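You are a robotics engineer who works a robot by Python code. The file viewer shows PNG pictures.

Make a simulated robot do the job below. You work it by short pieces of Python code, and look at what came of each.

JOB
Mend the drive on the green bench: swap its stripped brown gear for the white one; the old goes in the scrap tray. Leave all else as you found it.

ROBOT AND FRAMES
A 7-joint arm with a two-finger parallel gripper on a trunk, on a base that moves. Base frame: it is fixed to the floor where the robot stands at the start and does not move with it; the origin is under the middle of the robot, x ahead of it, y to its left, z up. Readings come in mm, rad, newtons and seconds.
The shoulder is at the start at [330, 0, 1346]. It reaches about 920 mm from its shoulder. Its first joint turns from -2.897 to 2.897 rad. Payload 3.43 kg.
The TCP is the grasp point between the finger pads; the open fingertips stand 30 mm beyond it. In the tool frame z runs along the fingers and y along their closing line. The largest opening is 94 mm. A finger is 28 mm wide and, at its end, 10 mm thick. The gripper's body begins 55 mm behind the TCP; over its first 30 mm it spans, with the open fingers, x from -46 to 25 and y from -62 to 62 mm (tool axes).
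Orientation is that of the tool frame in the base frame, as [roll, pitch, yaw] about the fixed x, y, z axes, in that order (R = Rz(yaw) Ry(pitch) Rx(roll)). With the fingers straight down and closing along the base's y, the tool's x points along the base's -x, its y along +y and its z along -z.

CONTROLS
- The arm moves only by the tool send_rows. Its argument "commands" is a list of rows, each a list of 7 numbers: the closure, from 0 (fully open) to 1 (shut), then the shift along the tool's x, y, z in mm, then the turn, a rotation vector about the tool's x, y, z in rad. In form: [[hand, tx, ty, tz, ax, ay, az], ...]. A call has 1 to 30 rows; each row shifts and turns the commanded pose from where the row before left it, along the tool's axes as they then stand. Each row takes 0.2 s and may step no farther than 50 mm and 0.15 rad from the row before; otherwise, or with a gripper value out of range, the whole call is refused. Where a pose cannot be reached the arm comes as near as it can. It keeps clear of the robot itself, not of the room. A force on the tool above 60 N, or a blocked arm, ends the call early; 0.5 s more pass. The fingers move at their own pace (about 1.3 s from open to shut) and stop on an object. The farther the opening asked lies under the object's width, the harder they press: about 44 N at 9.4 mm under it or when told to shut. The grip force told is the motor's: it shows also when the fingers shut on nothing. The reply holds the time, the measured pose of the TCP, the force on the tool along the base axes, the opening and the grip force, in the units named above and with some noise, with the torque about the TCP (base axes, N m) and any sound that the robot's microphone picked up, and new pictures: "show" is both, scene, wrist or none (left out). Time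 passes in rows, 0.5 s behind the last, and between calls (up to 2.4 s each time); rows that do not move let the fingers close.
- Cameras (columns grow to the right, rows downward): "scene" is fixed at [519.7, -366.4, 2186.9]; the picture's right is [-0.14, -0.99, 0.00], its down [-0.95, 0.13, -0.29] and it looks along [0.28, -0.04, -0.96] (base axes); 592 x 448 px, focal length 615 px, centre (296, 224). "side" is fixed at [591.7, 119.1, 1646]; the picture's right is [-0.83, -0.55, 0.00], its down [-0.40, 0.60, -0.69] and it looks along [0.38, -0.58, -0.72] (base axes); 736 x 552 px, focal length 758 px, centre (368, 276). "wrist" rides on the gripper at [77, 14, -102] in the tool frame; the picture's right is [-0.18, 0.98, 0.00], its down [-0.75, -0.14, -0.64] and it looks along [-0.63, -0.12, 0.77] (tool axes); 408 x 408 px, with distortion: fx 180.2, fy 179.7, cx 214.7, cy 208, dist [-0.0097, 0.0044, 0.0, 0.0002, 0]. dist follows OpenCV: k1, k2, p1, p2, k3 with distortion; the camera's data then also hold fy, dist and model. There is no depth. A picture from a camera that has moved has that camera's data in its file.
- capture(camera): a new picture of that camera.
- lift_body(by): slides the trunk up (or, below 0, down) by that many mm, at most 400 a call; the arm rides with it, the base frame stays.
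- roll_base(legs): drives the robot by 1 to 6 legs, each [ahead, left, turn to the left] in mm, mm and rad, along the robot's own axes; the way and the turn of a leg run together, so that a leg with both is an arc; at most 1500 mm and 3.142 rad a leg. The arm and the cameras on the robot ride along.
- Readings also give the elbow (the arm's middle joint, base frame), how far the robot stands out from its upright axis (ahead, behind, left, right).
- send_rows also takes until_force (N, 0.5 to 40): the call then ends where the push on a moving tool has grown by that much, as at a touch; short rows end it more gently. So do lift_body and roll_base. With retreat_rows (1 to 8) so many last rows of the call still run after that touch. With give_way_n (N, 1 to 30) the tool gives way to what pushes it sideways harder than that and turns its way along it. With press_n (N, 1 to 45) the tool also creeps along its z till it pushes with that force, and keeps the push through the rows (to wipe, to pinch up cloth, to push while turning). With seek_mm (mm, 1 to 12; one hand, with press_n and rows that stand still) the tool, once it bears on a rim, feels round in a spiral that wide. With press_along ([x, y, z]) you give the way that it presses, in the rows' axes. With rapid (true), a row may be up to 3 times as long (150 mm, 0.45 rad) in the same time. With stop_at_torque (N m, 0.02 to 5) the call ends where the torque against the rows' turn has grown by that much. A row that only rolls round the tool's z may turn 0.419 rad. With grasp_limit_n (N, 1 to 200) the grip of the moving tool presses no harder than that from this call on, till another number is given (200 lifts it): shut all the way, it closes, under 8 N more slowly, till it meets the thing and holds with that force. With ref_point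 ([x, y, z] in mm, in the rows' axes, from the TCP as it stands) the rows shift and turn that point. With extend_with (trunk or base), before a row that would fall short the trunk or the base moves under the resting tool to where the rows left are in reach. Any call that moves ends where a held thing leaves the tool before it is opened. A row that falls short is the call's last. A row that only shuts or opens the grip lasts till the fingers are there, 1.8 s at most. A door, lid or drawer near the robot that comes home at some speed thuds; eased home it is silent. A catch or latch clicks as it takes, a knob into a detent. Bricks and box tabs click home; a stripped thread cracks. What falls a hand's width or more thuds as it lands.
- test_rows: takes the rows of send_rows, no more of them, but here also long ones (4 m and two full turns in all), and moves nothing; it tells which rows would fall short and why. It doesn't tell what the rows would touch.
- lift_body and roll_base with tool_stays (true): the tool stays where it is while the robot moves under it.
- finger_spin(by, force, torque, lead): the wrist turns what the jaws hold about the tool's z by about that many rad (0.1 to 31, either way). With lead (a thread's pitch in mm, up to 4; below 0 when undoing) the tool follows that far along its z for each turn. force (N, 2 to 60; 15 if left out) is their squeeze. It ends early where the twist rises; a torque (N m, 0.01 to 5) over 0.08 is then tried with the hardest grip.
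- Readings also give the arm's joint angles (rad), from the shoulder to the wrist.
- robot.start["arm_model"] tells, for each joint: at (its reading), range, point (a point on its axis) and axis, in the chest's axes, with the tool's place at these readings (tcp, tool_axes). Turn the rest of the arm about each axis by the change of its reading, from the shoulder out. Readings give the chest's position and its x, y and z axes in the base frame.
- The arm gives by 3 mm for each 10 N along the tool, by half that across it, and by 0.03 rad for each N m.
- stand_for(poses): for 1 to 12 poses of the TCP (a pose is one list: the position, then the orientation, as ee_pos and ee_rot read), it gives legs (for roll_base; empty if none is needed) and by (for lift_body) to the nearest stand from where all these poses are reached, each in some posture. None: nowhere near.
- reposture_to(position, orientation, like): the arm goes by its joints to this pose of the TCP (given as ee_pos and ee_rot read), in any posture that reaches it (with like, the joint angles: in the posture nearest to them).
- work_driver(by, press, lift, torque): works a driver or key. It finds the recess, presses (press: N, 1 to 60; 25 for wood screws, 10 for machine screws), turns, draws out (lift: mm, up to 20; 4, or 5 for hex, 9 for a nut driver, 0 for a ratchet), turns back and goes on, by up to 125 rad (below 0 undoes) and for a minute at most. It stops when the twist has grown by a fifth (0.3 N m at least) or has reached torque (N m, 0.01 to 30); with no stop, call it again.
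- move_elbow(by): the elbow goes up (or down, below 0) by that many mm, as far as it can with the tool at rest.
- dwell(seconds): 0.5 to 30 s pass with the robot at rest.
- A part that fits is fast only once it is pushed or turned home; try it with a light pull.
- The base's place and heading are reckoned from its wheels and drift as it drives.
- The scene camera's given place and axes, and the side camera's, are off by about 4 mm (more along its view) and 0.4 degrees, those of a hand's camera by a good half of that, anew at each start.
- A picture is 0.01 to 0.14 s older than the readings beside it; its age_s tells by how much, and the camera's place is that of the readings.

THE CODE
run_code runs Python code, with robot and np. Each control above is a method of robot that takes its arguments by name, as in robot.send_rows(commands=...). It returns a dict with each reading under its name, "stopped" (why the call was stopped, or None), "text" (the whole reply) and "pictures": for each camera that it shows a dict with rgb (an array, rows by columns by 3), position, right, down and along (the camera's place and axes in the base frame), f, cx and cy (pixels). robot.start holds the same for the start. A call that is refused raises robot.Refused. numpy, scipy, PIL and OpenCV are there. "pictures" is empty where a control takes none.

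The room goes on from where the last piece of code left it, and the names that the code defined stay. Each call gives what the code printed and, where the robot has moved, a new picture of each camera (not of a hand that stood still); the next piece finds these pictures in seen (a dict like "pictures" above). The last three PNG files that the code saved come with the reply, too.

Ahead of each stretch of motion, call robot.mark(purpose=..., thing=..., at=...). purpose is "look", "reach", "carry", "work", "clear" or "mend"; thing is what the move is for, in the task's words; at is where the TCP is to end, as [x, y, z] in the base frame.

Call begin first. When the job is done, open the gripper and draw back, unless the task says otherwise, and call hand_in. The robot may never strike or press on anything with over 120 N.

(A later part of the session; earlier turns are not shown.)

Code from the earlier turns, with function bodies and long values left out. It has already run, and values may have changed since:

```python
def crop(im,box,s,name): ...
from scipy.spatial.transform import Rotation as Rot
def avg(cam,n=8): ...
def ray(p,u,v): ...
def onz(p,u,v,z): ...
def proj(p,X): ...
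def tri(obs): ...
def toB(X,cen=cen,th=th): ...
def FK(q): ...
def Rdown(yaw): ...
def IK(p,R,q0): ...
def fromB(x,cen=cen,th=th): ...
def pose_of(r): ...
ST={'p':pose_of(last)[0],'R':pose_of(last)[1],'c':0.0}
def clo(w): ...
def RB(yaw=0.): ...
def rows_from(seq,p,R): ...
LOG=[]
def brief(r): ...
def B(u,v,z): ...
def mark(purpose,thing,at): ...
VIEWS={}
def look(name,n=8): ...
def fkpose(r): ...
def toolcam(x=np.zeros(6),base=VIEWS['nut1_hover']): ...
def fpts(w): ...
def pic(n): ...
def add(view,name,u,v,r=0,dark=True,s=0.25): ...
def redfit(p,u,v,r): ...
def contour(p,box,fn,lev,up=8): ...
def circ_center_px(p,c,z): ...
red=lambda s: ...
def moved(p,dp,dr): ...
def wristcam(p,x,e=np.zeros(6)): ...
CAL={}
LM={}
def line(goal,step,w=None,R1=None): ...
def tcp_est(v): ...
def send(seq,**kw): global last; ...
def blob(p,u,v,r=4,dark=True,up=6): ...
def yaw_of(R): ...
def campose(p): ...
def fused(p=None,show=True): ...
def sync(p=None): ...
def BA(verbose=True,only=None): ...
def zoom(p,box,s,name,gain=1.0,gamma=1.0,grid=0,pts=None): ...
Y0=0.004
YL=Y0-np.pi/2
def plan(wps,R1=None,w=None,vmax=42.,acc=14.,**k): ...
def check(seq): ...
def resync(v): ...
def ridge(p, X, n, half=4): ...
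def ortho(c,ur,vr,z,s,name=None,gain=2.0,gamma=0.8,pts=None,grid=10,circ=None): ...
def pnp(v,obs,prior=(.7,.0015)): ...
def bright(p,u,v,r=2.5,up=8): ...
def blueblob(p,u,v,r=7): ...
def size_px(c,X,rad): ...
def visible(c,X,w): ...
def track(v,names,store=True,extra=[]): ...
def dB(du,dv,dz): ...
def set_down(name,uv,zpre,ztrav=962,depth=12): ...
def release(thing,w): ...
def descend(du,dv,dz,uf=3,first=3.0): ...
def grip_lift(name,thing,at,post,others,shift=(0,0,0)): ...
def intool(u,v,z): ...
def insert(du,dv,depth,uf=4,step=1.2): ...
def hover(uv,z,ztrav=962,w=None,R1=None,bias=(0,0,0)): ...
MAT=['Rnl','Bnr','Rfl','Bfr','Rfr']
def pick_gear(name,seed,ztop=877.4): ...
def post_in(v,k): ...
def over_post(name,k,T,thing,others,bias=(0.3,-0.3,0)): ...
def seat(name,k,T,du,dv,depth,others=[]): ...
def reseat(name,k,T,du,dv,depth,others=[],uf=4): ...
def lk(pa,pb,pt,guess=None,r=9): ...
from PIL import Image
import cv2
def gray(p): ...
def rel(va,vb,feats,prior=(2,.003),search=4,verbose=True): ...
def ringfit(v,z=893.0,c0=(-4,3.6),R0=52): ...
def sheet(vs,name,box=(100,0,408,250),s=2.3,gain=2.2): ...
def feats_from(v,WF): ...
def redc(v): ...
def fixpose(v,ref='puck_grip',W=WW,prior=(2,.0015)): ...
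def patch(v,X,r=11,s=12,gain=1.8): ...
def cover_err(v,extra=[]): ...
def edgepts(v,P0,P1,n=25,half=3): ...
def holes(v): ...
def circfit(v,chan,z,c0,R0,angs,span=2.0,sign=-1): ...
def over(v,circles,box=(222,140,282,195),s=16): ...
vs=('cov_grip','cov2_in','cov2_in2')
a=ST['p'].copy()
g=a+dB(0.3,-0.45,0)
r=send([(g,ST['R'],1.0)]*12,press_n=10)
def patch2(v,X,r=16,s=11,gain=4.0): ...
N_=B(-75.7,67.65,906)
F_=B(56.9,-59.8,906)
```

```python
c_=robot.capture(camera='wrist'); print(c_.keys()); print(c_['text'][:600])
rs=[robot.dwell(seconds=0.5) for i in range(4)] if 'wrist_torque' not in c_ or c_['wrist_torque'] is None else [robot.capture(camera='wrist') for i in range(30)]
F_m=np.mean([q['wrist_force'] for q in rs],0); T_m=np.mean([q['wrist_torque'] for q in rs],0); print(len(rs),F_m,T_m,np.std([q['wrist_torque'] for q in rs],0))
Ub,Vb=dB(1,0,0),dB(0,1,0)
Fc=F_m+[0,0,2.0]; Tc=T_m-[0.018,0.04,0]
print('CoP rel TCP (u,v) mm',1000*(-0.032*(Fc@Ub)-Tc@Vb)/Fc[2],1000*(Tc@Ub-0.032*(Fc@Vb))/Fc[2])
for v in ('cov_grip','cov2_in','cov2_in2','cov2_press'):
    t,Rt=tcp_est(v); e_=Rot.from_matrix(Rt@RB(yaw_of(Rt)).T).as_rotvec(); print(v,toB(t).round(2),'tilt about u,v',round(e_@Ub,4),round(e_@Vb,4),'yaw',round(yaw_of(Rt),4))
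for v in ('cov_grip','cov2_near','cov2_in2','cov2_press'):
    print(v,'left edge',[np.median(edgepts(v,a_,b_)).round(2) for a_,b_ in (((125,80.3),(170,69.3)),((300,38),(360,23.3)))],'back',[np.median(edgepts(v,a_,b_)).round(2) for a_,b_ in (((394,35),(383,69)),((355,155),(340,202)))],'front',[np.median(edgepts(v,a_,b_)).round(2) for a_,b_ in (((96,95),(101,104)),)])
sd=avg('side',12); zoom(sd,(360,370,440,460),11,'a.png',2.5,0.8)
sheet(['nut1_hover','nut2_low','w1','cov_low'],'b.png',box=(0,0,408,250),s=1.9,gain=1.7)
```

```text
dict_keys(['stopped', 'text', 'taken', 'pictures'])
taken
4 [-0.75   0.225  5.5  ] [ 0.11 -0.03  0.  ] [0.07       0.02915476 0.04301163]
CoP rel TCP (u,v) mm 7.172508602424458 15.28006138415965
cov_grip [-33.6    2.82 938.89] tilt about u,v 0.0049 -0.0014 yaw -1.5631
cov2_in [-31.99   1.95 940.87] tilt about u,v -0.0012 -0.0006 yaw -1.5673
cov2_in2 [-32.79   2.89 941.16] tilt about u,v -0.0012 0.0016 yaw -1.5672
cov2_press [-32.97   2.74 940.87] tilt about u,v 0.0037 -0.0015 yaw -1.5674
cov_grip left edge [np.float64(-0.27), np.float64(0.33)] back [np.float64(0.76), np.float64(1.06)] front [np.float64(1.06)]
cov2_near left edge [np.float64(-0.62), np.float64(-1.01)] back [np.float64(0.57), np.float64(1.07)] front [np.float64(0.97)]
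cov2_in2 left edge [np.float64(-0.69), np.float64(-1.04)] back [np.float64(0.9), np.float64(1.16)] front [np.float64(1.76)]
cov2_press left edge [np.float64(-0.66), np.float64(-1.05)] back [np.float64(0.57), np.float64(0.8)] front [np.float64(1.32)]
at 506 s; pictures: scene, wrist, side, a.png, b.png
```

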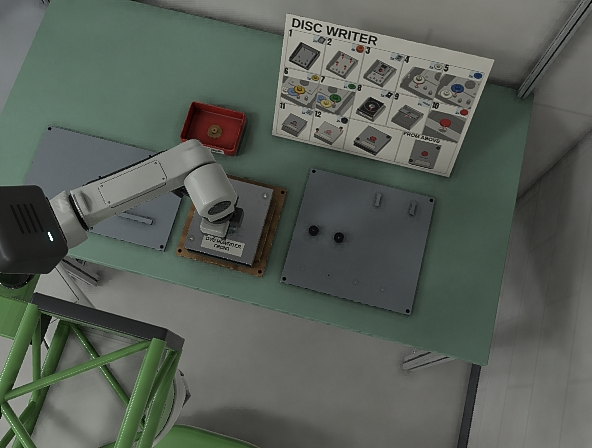

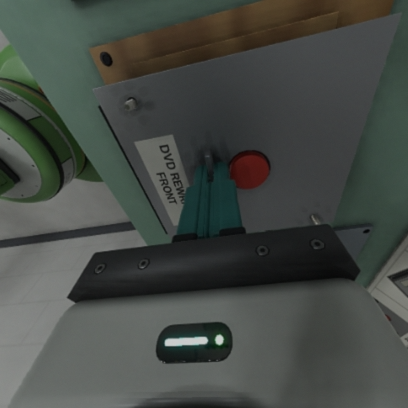

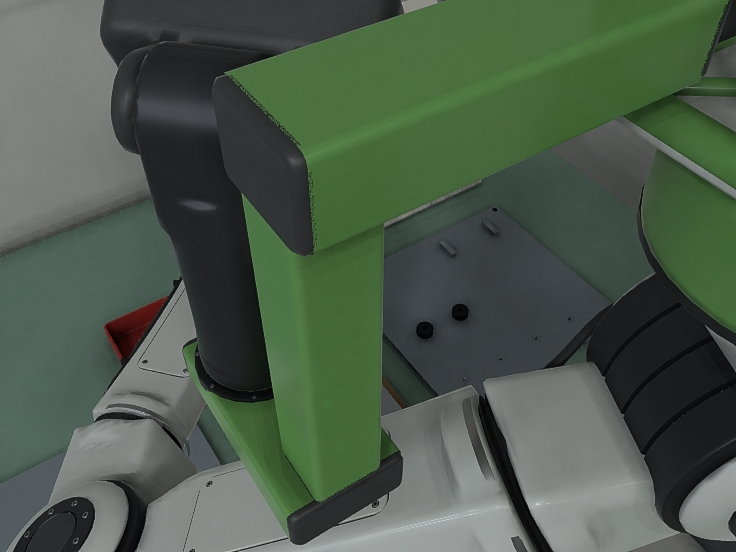

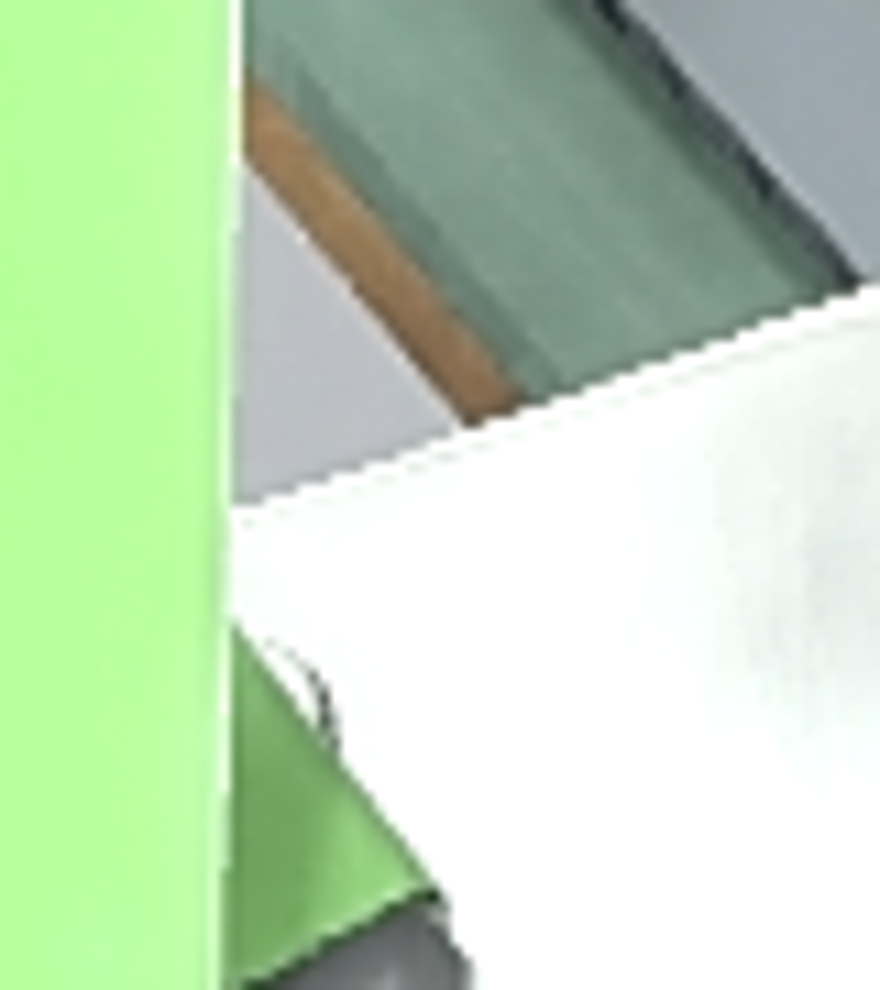

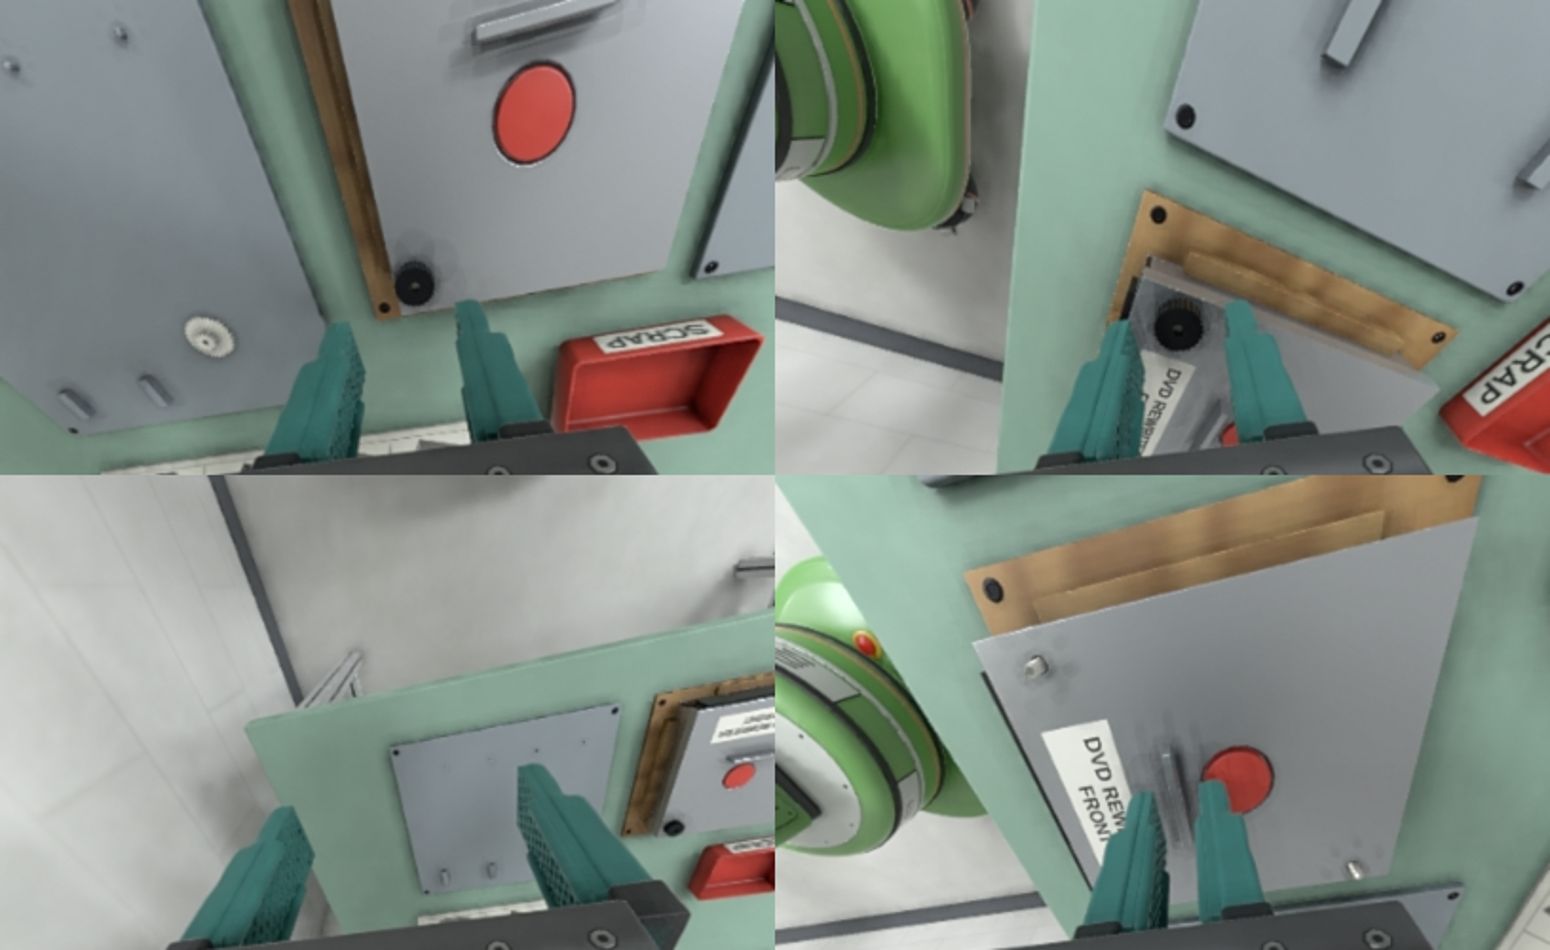

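```python
for q in rs: print(q['clock'],toB(q['ee_pos']).round(1),q['wrist_force'],q['wrist_torque'],[l for l in q['text'].split('\n') if not l.startswith(('clock','ee_','wrist','width','grip','joint','elbow','trunk','robot','stands','chest'))])
last=rs[-1]
p=look('cov2_press2',16); holes('cov2_press2')
t,Rt=tcp_est('cov2_press2'); e_=Rot.from_matrix(Rt@RB(yaw_of(Rt)).T).as_rotvec(); print('tilt about u,v',round(e_@Ub,4),round(e_@Vb,4),'yaw',round(yaw_of(Rt),4))
print('far arc',circfit('cov2_press2','red',908,(-4,3.4),15.9,np.arange(-150,10,4),span=2.2))
sheet(['cov_grip','cov2_press2'],'a.png',box=(300,205,330,231),s=18,gain=1.9)
sheet(['cov_grip','cov2_press2'],'b.png',box=(222,140,282,195),s=9,gain=1.9)
sheet(['cov_grip','cov2_press2'],'c.png',box=(88,82,148,130),s=9,gain=1.9)
```

```text
504.9 [-34.5   3.7 942. ] [-1.3, 0.1, 9.3] [0.18, -0.07, 0.0] ['mean force: [-1.19, -0.19, 8.46]']
505.4 [-34.5   3.7 942. ] [-1.0, 0.5, 8.6] [0.18, -0.04, 0.03] ['mean force: [-0.78, -0.48, 8.4]']
505.9 [-34.4   3.8 941.8] [-0.5, 0.1, 0.5] [0.04, 0.01, 0.04] ['mean force: [-1.07, 0.03, 7.91]']
506.4 [-34.6   4.2 940.1] [-0.2, 0.2, 3.6] [0.04, -0.02, -0.07] ['mean force: [-0.36, -0.21, 3.02]']
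slip px [-0.   -0.07] to go near [-0.14 -0.44  0.18] far [ 0.51 -0.29 -0.22] yaw 0.003 tcp [-32.83   2.83 938.93] cmd [-31.75   2.5  942.1 ]
tilt about u,v 0.0007 -0.0003 yaw -1.5681
far arc (array([-3.35,  2.6 , 16.07]), np.float64(0.02))
at 506 s; pictures: a.png, b.png, c.png
```

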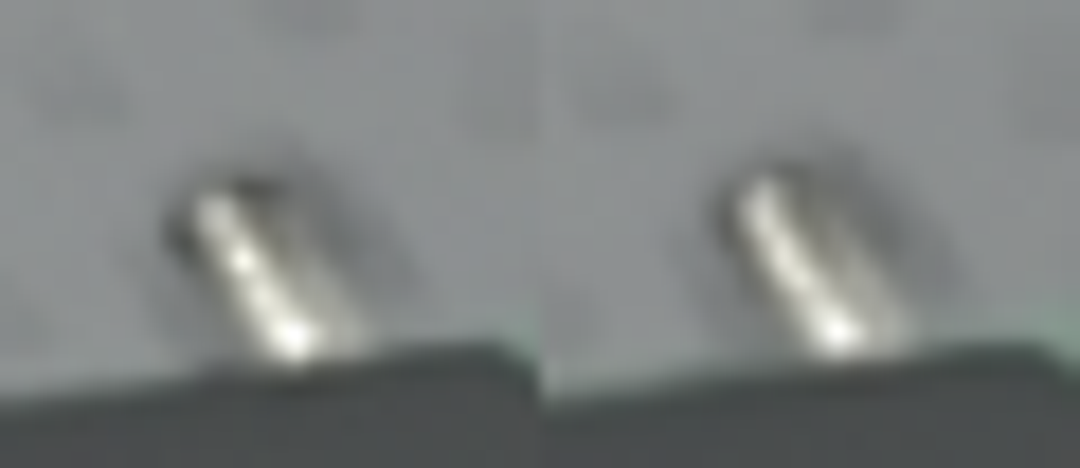

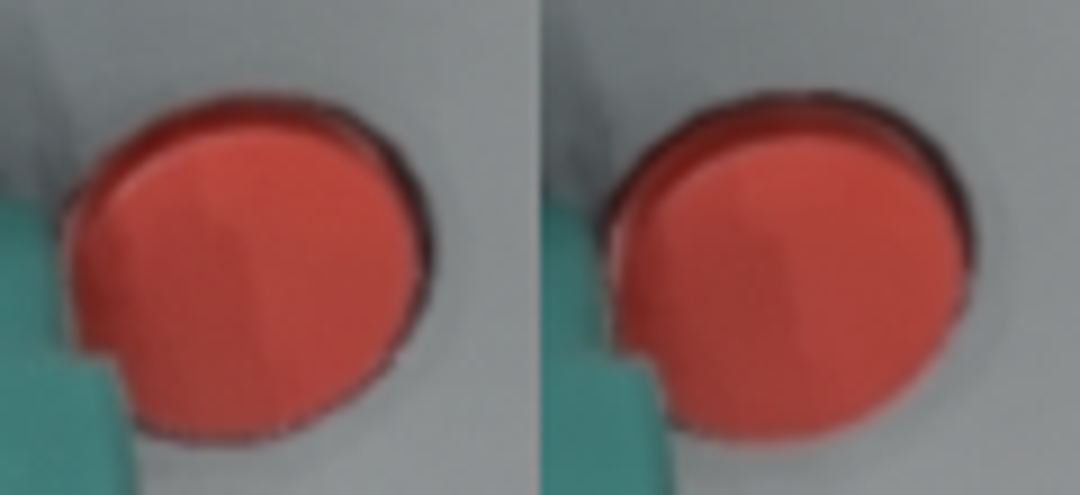

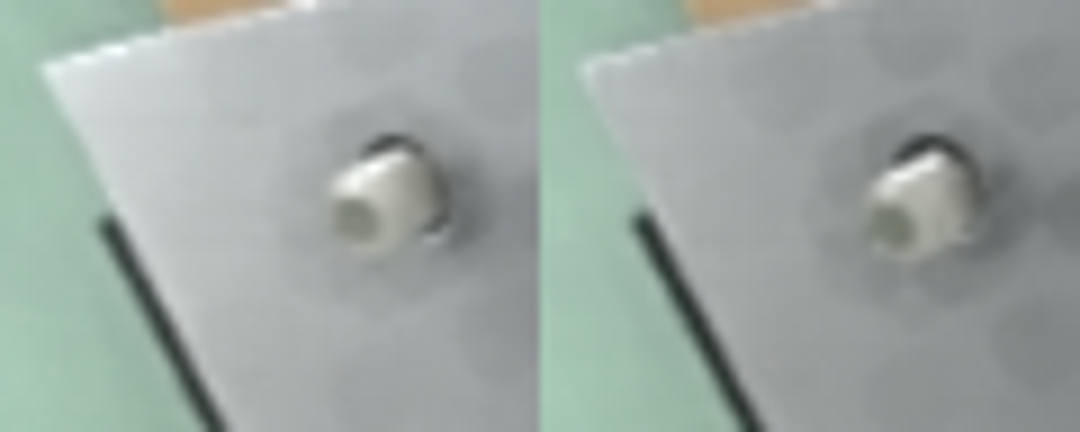

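```python
nv=['nut1_low','nut1_grip','nut1_spun2','nut1_down','nut2_low','nut2_grip','nut2_off','nut2_down']
for v in nv:
    P_,R_=campose(VIEWS[v]); print(v,toB(P_).round(1),round(yaw_of(R_),3),VIEWS[v]['w'],v in CAL['C'])
sheet(nv,'a.png',box=(60,40,368,250),s=2.0,gain=2.2)
for r_ in LOG:
    if 'rolled' in r_['text'] or 'twist' in r_['text']: print(r_['text'][-500:]); print('--')
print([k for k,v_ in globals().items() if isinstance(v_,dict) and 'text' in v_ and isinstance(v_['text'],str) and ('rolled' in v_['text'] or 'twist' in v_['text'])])
print(toB(LM['n1']),toB(LM['n2']),toB(LM['nutN']),toB(LM['nutF']),Y0,YL)
```

```text
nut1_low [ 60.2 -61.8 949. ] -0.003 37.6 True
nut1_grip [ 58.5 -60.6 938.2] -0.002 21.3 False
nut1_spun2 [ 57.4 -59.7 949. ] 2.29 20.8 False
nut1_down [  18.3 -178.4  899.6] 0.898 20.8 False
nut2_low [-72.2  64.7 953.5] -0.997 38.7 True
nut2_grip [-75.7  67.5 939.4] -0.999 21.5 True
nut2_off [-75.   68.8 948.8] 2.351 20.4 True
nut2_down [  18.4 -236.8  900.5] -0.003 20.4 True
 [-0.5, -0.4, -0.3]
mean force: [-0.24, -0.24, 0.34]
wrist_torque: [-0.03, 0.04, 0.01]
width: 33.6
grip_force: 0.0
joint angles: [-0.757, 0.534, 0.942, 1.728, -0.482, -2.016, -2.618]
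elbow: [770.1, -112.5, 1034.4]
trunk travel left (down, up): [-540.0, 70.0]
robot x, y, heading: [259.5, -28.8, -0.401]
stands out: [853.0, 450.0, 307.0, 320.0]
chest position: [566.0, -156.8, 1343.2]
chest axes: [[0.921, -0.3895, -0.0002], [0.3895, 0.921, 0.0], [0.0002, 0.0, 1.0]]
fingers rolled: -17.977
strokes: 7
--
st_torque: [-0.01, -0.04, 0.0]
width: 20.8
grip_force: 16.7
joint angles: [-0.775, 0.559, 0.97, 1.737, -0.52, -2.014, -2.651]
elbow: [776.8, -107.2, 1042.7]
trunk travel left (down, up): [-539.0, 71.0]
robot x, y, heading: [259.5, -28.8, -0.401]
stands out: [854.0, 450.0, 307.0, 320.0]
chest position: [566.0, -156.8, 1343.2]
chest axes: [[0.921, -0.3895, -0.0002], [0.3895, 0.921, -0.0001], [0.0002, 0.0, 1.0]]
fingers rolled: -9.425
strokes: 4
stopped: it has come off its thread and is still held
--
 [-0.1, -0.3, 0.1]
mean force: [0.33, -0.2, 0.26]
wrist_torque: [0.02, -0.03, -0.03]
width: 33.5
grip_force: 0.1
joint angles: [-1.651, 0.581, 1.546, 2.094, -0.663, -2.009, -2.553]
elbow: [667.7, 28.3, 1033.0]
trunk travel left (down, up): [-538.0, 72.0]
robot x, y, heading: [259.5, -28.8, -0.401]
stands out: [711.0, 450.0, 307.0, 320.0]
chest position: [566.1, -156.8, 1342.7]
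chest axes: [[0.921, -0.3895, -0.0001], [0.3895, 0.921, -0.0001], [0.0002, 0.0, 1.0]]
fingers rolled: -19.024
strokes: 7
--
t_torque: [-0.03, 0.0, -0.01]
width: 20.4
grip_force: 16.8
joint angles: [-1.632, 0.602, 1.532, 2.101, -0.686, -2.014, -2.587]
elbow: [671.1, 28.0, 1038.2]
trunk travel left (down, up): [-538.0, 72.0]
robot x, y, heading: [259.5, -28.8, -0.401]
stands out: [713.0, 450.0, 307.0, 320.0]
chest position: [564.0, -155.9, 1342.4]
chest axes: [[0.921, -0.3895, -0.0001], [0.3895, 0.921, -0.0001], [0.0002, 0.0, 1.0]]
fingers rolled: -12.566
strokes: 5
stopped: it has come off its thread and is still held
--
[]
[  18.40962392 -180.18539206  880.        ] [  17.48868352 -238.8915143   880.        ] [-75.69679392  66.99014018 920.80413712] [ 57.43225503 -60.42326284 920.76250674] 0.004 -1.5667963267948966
at 506 s; pictures: a.png
```

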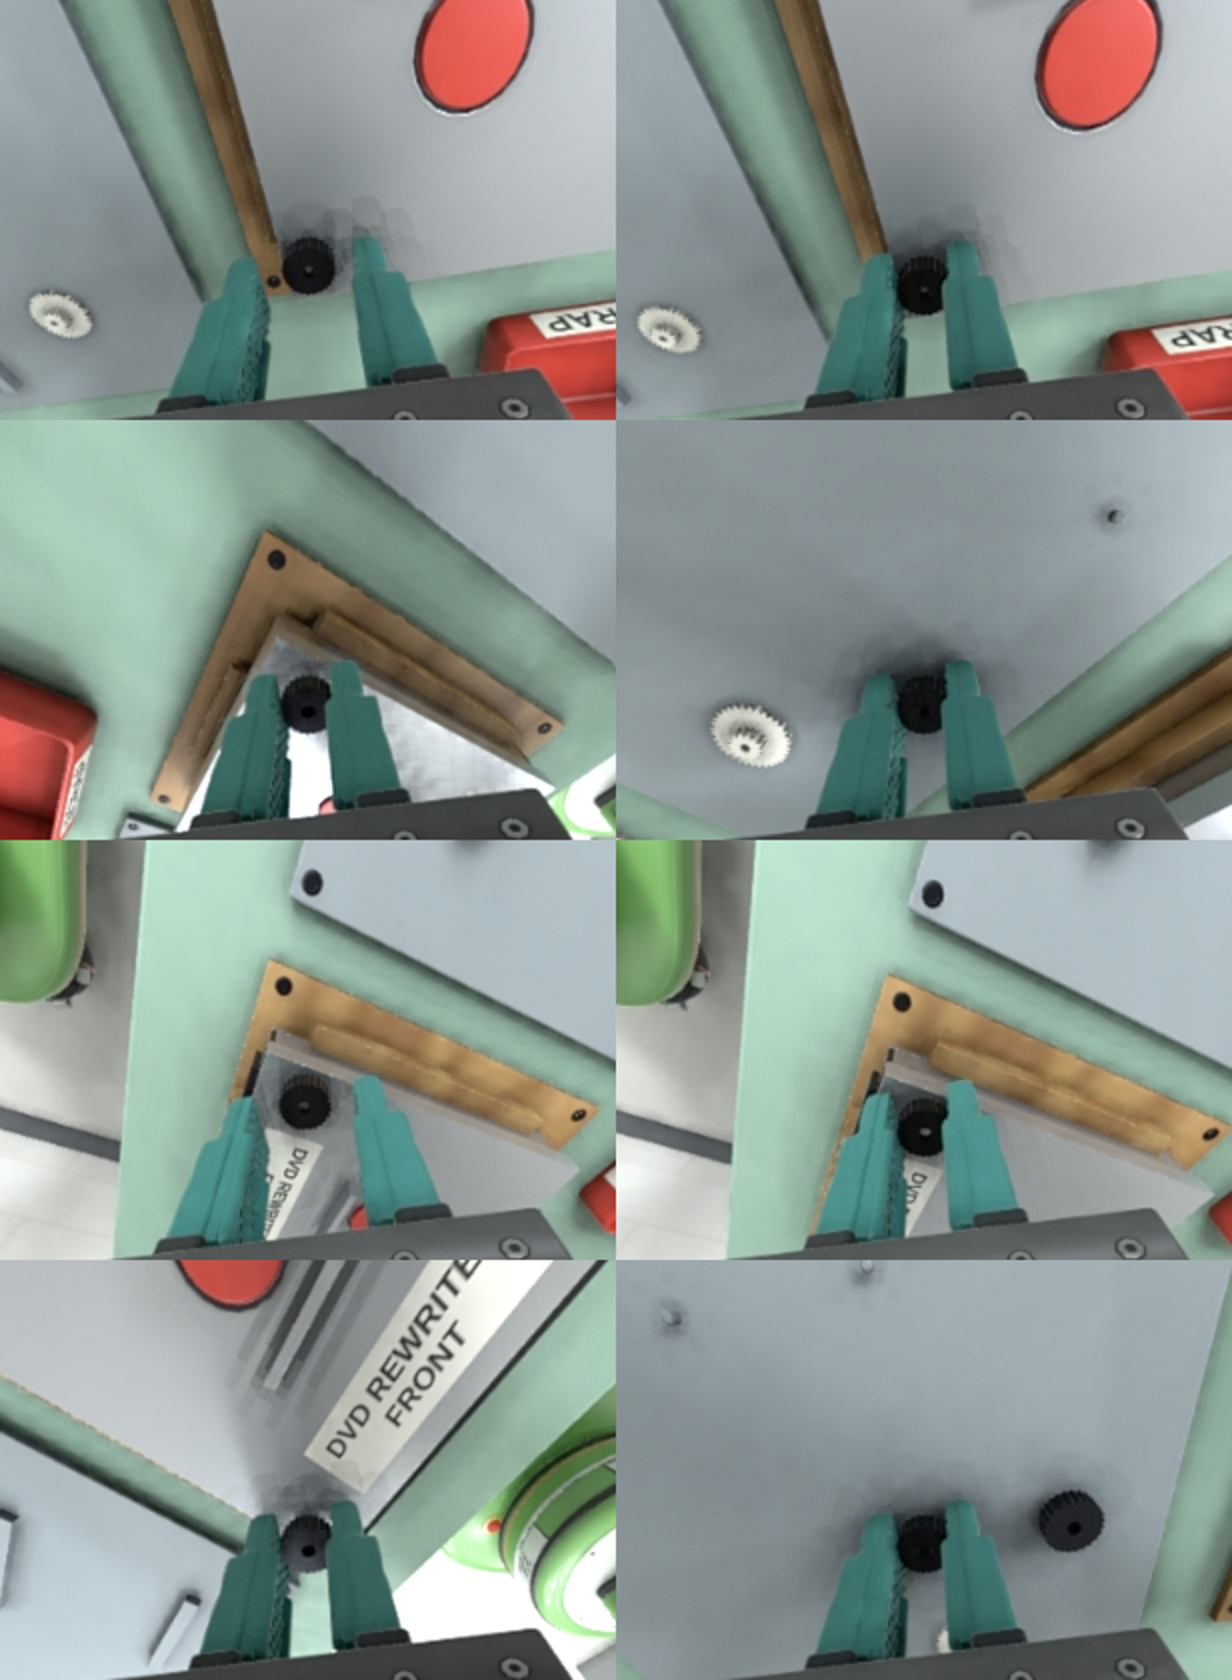

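```python
t,Rt=tcp_est('cov2_press2'); ST['p']=t+dB(0.6,-0.2,-0.3)
mark('clear','cover',ST['p']+[0,0,30])
g=ST['p']+[0,0,1.0]
r=send([(g,ST['R'],1.0),(g,ST['R'],clo(6.6))])
print(r['width'])
p=look('cov2_rel',12); holes('cov2_rel')
assert r['width']>5.5
n1=toB(LM['n1'])
mark('reach','thumb nut',B(n1[0],n1[1],901.5))
a=ST['p'].copy(); pre=[(a+[0,0,z],ST['R'],ST['c']) for z in (2.0,5.5)]
ST['p']=pre[-1][0]
seq=plan([np.r_[a[:2],966],B(n1[0],n1[1],966),B(n1[0],n1[1],917)],RB(YL),w=36,blend=22,rspan=(0.2,0.9),wspan=(0.12,0.8),vend=8,endlen=12)
ST['p']=a; seq=pre+seq; check(seq); r=send(seq)
p=look('n1b_low',16); fused(p)
c=wristcam(p,CAL['w']); zoom(p,(185,150,245,205),14,'a.png',5,0.8,grid=5,pts=proj(c,LM['n1'])-.5)
sc=avg('scene',12); zoom(sc,(170,160,300,285),6,'b.png',1.8,0.8)
```

```text
t 507.5 B [-32.68   3.73 940.3 ] rot [ 0.0008  0.001  -1.5667] cmd-meas [ 0.46 -1.1  -0.67] w 6.7 g 0.0 F [-0.1, 0.0, -0.5] T [0.0, 0.0, -0.02] stopped None
    joints allow a turn about the tool's z of: [2.269, -4.189]
6.7
slip px [-0.38 -0.39] to go near [-0.47  0.3   0.54] far [0.43 0.09 0.05] yaw 0.0026 tcp [-32.32   1.91 938.62] cmd [-32.23   2.63 939.63]
12 every row is in reach
t 510.3 B [  16.84 -180.15  916.4 ] rot [-0.0025  0.0033 -1.5667] cmd-meas [ 1.57 -0.04  0.6 ] w 35.6 g 0.0 F [0.1, 0.4, 0.5] T [0.0, 0.03, -0.01] stopped None
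    joints allow a turn about the tool's z of: [2.618, -4.014]
   cam [  17.68 -180.55  914.84] [ 0.0024  0.0022 -0.    ] yaw -1.5665
   ee [  16.84 -180.15  916.4 ] [ 0.0005  0.0037 -0.0002] yaw -1.5665
   fk [  14.59 -180.95  916.43] [ 0.002   0.0023 -0.0007] yaw -1.5665
   cmd [  18.41 -180.19  917.  ] [ 0.      0.     -0.0003] yaw -1.5665
at 510 s; pictures: scene, wrist, side, a.png, b.png
```

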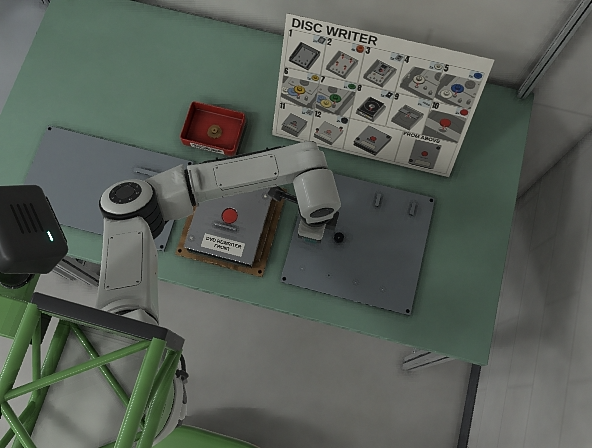

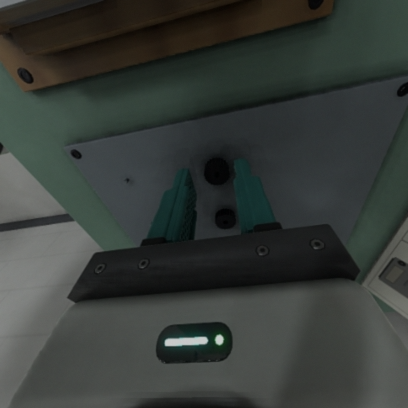

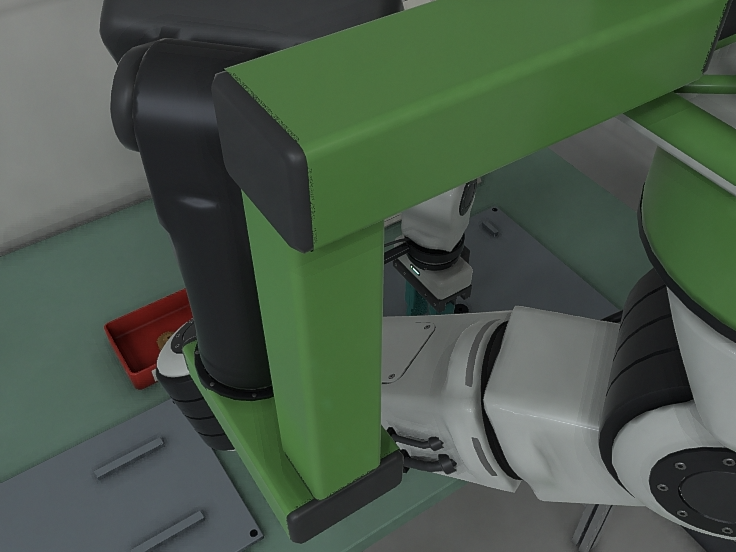

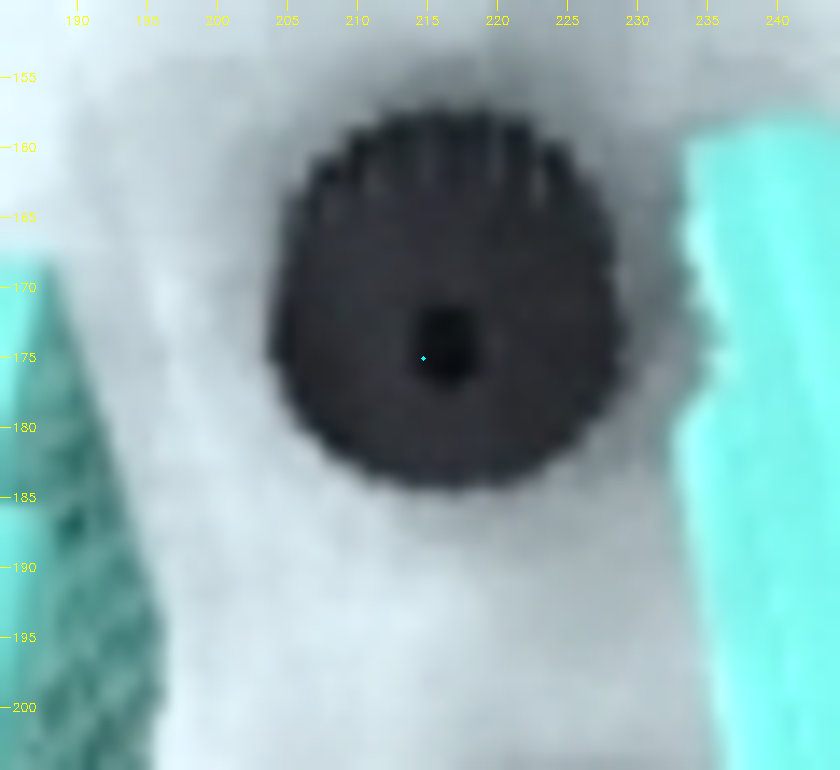

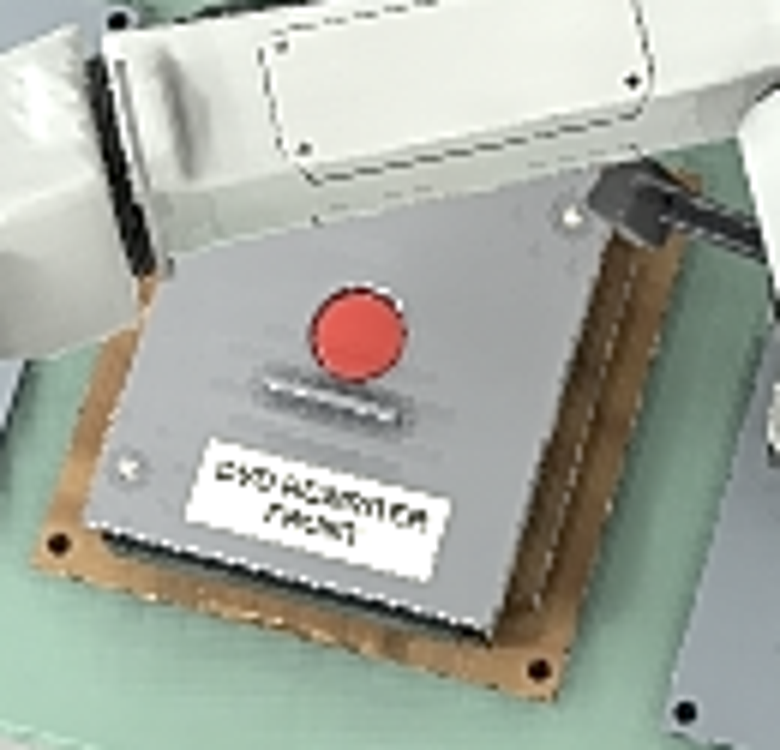

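```python
t,Rt=track('n1b_low',MAT)
q=blob(p,216.4,174.1,4); X=onz(CAL['C']['n1b_low'],q[0]+.5,q[1]+.5,880); off=Rt.T@(X-t); print(q,toB(X).round(2),off.round(2), intool(213.5,185.7,19.3))
a=ST['p'].copy(); c0=ST['c']; du,dv,dz=off[1]*0.7,off[0]*0.8,-(off[2]-21.3)
seq=[(a+dB(du*f,dv*f,dz*z),ST['R'],c0+(clo(30)-c0)*g) for f,z,g in [(.6,.1,0),(1,.28,0),(1,.47,0),(1,.66,.3),(1,.84,.7),(1,1,1)]]
r=send(seq,until_force=3)
p=look('n1b_pre',16); t,Rt=track('n1b_pre',MAT)
q=blob(p,213.5,184.5,4); X=onz(CAL['C']['n1b_pre'],q[0]+.5,q[1]+.5,880); off=Rt.T@(X-t); print(q,toB(X).round(2),off.round(2))
zoom(p,(185,150,245,205),14,'a.png',5,0.8,grid=5,pts=[q])
```

```text
pnp n1b_low [-0.7016, 0.1122, 0.3222, -0.0001, 0.0008, -0.0002] max res px 0.14
pnp n1b_low [-0.6681, 0.1166, 0.3597, -0.0, 0.0008, -0.0002] max res px 0.13
  used {'Rnl': [-0.1, 0.0], 'Bnr': [0.1, 0.0]}
  tcp [  16.94 -180.73  915.24] tilt [0.0024 0.003 ] yaw -1.5667 cmd [  18.41 -180.19  917.  ]
(np.float64(216.43231922398587), np.float64(174.2473544973545)) [  19.19 -180.08  880.  ] [ 0.6   2.39 35.23] [-0.30829502 -0.28961496 19.3       ]
t 512.2 B [  18.08 -179.73  903.  ] rot [-0.0005  0.0041 -1.5667] cmd-meas [2.   0.03 0.07] w 29.7 g 0.1 F [0.0, 1.1, 1.1] T [-0.02, 0.02, -0.01] stopped None
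    joints allow a turn about the tool's z of: [2.618, -4.014]
   blob off 8.6 80.7 6.9 80.0
pnp n1b_pre [0.1613, -0.6571, -0.2268, -0.0004, -0.0003, 0.0004] max res px 0.04
pnp n1b_pre [0.16, -0.6663, -0.2262, -0.0004, -0.0003, 0.0004] max res px 0.04
  used {'Rnl': [0.0, 0.0]}
  tcp [  18.98 -179.92  901.42] tilt [0.0052 0.0042] yaw -1.568 cmd [  20.08 -179.7   903.07]
(np.float64(213.7021377222853), np.float64(183.96188043889518)) [  18.77 -179.91  880.  ] [-0.05 -0.08 21.42]
at 512 s; pictures: scene, wrist, side, a.png
```

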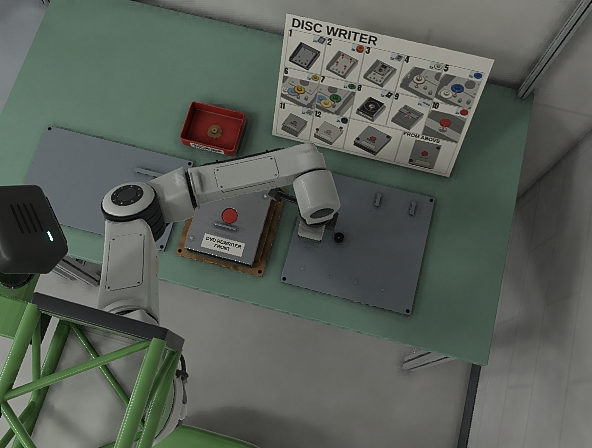

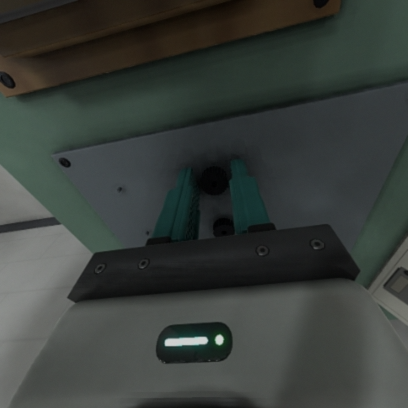

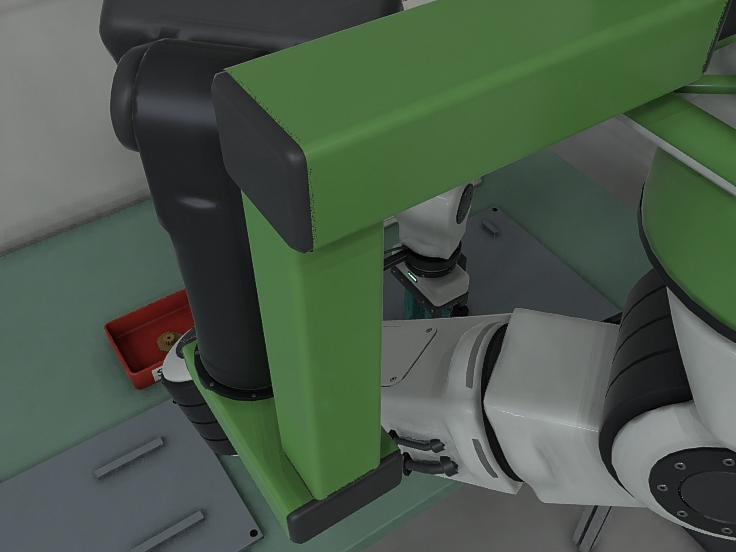

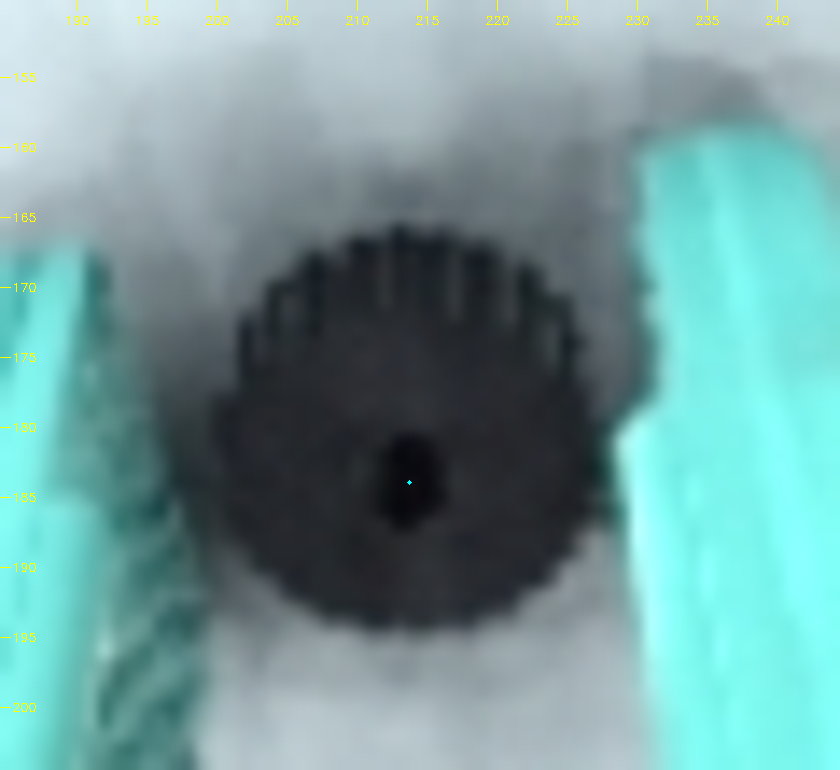

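```python
r=send([(ST['p'],ST['R'],1.0)],grasp_limit_n=20)
p=look('n1b_grip',16); q=blob(p,213.6,184,4); NIN=intool(*q,21.4); print(np.round(q,2),NIN.round(2))
assert 19<r['width']<23
SFn=np.array([58.3,-60.5,917.5])
ST['p']=B(19.4,-179.8,902.0)
mark('carry','thumb nut',B(SFn[0],SFn[1],945))
seq=plan([np.r_[ST['p'][:2],976],B(SFn[0],SFn[1],976)],blend=25,vend=5,endlen=10)
check(seq); r=send(seq)
p=look('n1b_over',16); t,Rt=track('n1b_over',['Bfr','Bnr','Rfl','Rnl'])
c=CAL['C']['n1b_over']
zoom(p,(190,140,240,200),16,'a.png',2.2,0.8,grid=5,pts=proj(c,[B(*SFn),B(SFn[0],SFn[1],908)])-.5)
```

```text
t 513.7 B [  17.93 -179.9   903.1 ] rot [ 0.0056 -0.002  -1.5667] cmd-meas [ 2.15  0.2  -0.03] w 21.0 g 21.7 F [0.8, -0.7, 0.7] T [0.02, -0.01, -0.01] stopped None
    mean force: [-0.07, 0.01, -0.07]
    joints allow a turn about the tool's z of: [2.618, -4.014]
[213.59 184.36] [-0.39 -0.24 21.4 ]
10 every row is in reach
t 516.1 B [ 58.54 -60.   977.7 ] rot [-0.0001  0.0031 -1.5677] cmd-meas [-0.24 -0.5  -1.7 ] w 21.0 g 21.0 F [-0.5, 0.1, -0.2] T [0.0, -0.06, 0.03] stopped None
    joints allow a turn about the tool's z of: [2.269, -4.014]
   blob off 107.4 184.1 105.4 182.4
pnp n1b_over [-0.8806, -0.1395, -0.2962, -0.0001, 0.0002, -0.0013] max res px 0.15
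   blob off 107.8 183.9 106.1 182.3
pnp n1b_over [-0.8693, -0.1346, -0.2926, -0.0001, 0.0002, -0.0013] max res px 0.15
  used {'Rfl': [-0.1, 0.1], 'Rnl': [0.0, -0.1]}
  tcp [ 59.32 -59.37 976.58] tilt [0.0011 0.0032] yaw -1.5675 cmd [ 58.3 -60.5 976. ]
at 516 s; pictures: scene, wrist, side, a.png
```

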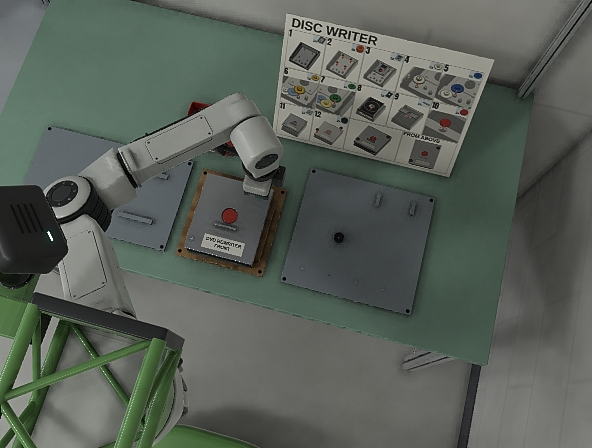

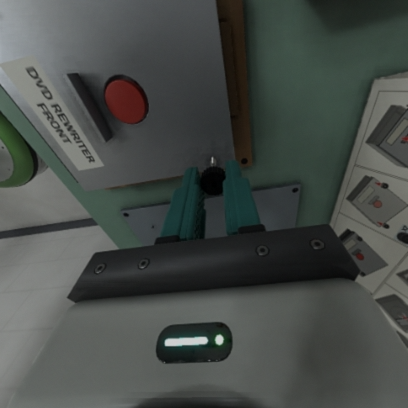

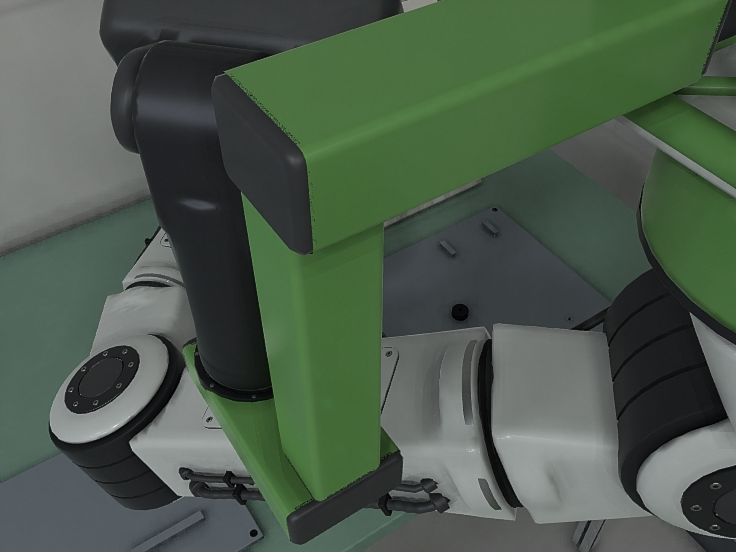

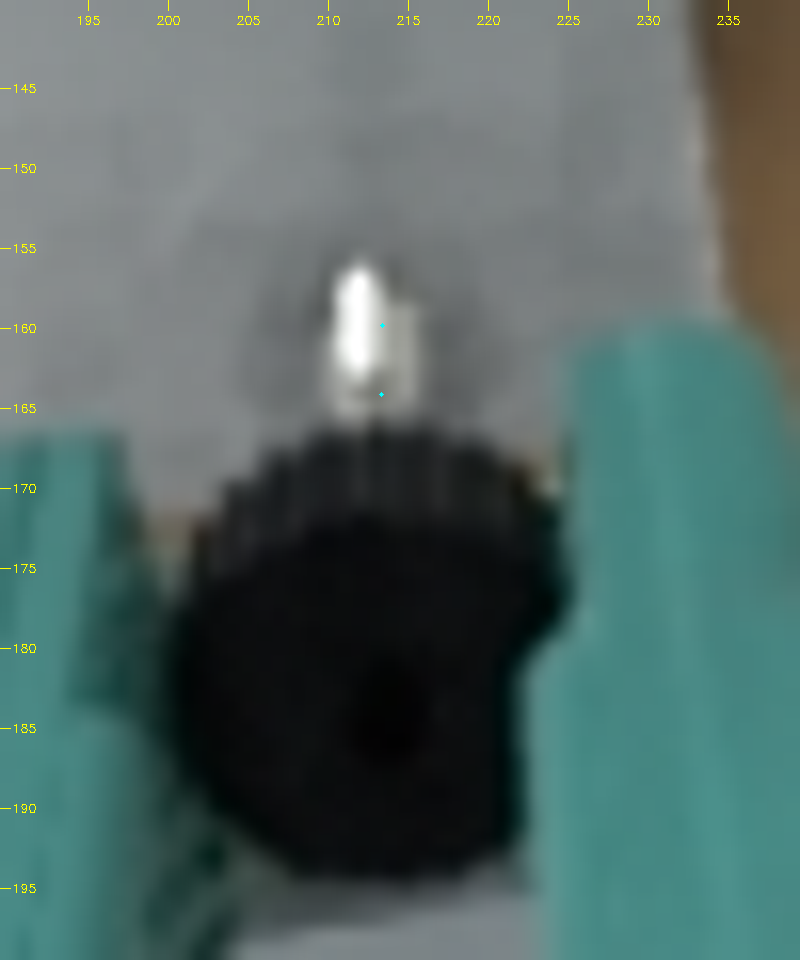

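```python
f1=circfit('n1b_over','r',908,(-3.8,3.3),15.8,np.arange(0,360,5),span=1.8); print('now',f1)
for v in ('nut1_hover','nut1_low'): print(v,toB(CAL['C'][v]['position']).round(0),circfit(v,'r',908,(-4,3.6),15.8,np.arange(0,360,5),span=1.8))
Xs=onz(c,212.9+.5,163.9+.5,917.5); print('stud',toB(Xs).round(2)); STUD=Xs.copy()
off=Rt.T@(STUD-t); print('stud in tool',off.round(2),'nut',NIN.round(2))
NF=[((126,99),908,(25,28)),((86,148),908,(12,14)),((32,74),908,(13,13)),((245,162),867.5,5),((295.5,190),867.5,5),((126.5,214),867.5,4),((84,187),908,6)]
zoom(p,(0,30,320,240),3.4,'b.png',2.2,0.8,grid=20,pts=[f[0] for f in NF])
mark('work','thumb nut',B(SFn[0],SFn[1],945))
a=ST['p'].copy(); du,dv=(off[1]-NIN[1])*0.6,(off[0]-NIN[0])*0.6; dz=-(off[2]-(21.4+12+3.5))
seq=[(a+dB(du*min(1,2*f),dv*min(1,2*f),dz*f),ST['R'],1.0) for f in (.15,.4,.62,.78,.9,1)]
r=send(seq)
p=look('n1b_near',16); d,rv=rel('n1b_over','n1b_near',NF); t,Rt=tcp_est('n1b_near'); off=Rt.T@(STUD-t); print('stud in tool',off.round(2),'err',(off-NIN).round(2))
```

```text
now (array([-4.95,  3.36, 15.75]), np.float64(0.09))
nut1_hover [ -17.  -50. 1100.] (array([-3.76,  3.71, 15.86]), np.float64(0.06))
nut1_low [ -16.  -46. 1051.] (array([-3.69,  3.76, 15.86]), np.float64(0.05))
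stud [ 57.95 -60.23 917.5 ]
stud in tool [-0.84 -1.18 59.08] nut [-0.39 -0.24 21.4 ]
t 517.6 B [ 57.39 -59.83 954.8 ] rot [-0.0001  0.0031 -1.5677] cmd-meas [ 0.35 -0.93 -0.98] w 21.0 g 21.1 F [-0.7, 0.0, 0.3] T [0.0, 0.03, -0.01] stopped None
    joints allow a turn about the tool's z of: [2.269, -4.014]
pnp n1b_near [1.0579, 0.5811, 0.4214, 0.0012, 0.0004, -0.0006] max res px 0.16
pnp n1b_near [0.8813, 0.5114, 0.4414, 0.0014, -0.0001, -0.0005] max res px 0.14
[((126, 99), [0.06, -0.14], np.float64(0.1)), ((86, 148), [-0.12, -0.12], np.float64(0.12)), ((32, 74), [-0.27, -0.18], np.float64(0.77)), ((245, 162), [-0.1, -0.0], np.float64(0.1)), ((295.5, 190), [0.1, -0.03], np.float64(0.18)), ((126.5, 214), [0.07, 0.14], np.float64(0.16)), ((84, 187), [-0.0, -0.14], np.float64(0.14))]
to ref (du,dv,dz) [ 1.26  1.61 22.69] rot (tool) [-0.0001 -0.0002 -0.0006] ref [ 59.32 -59.37 976.58] cur [ 58.06 -60.98 953.89]
stud in tool [ 0.76  0.01 36.39] err [ 1.15  0.25 14.99]
at 518 s; pictures: scene, wrist, side, b.png
```

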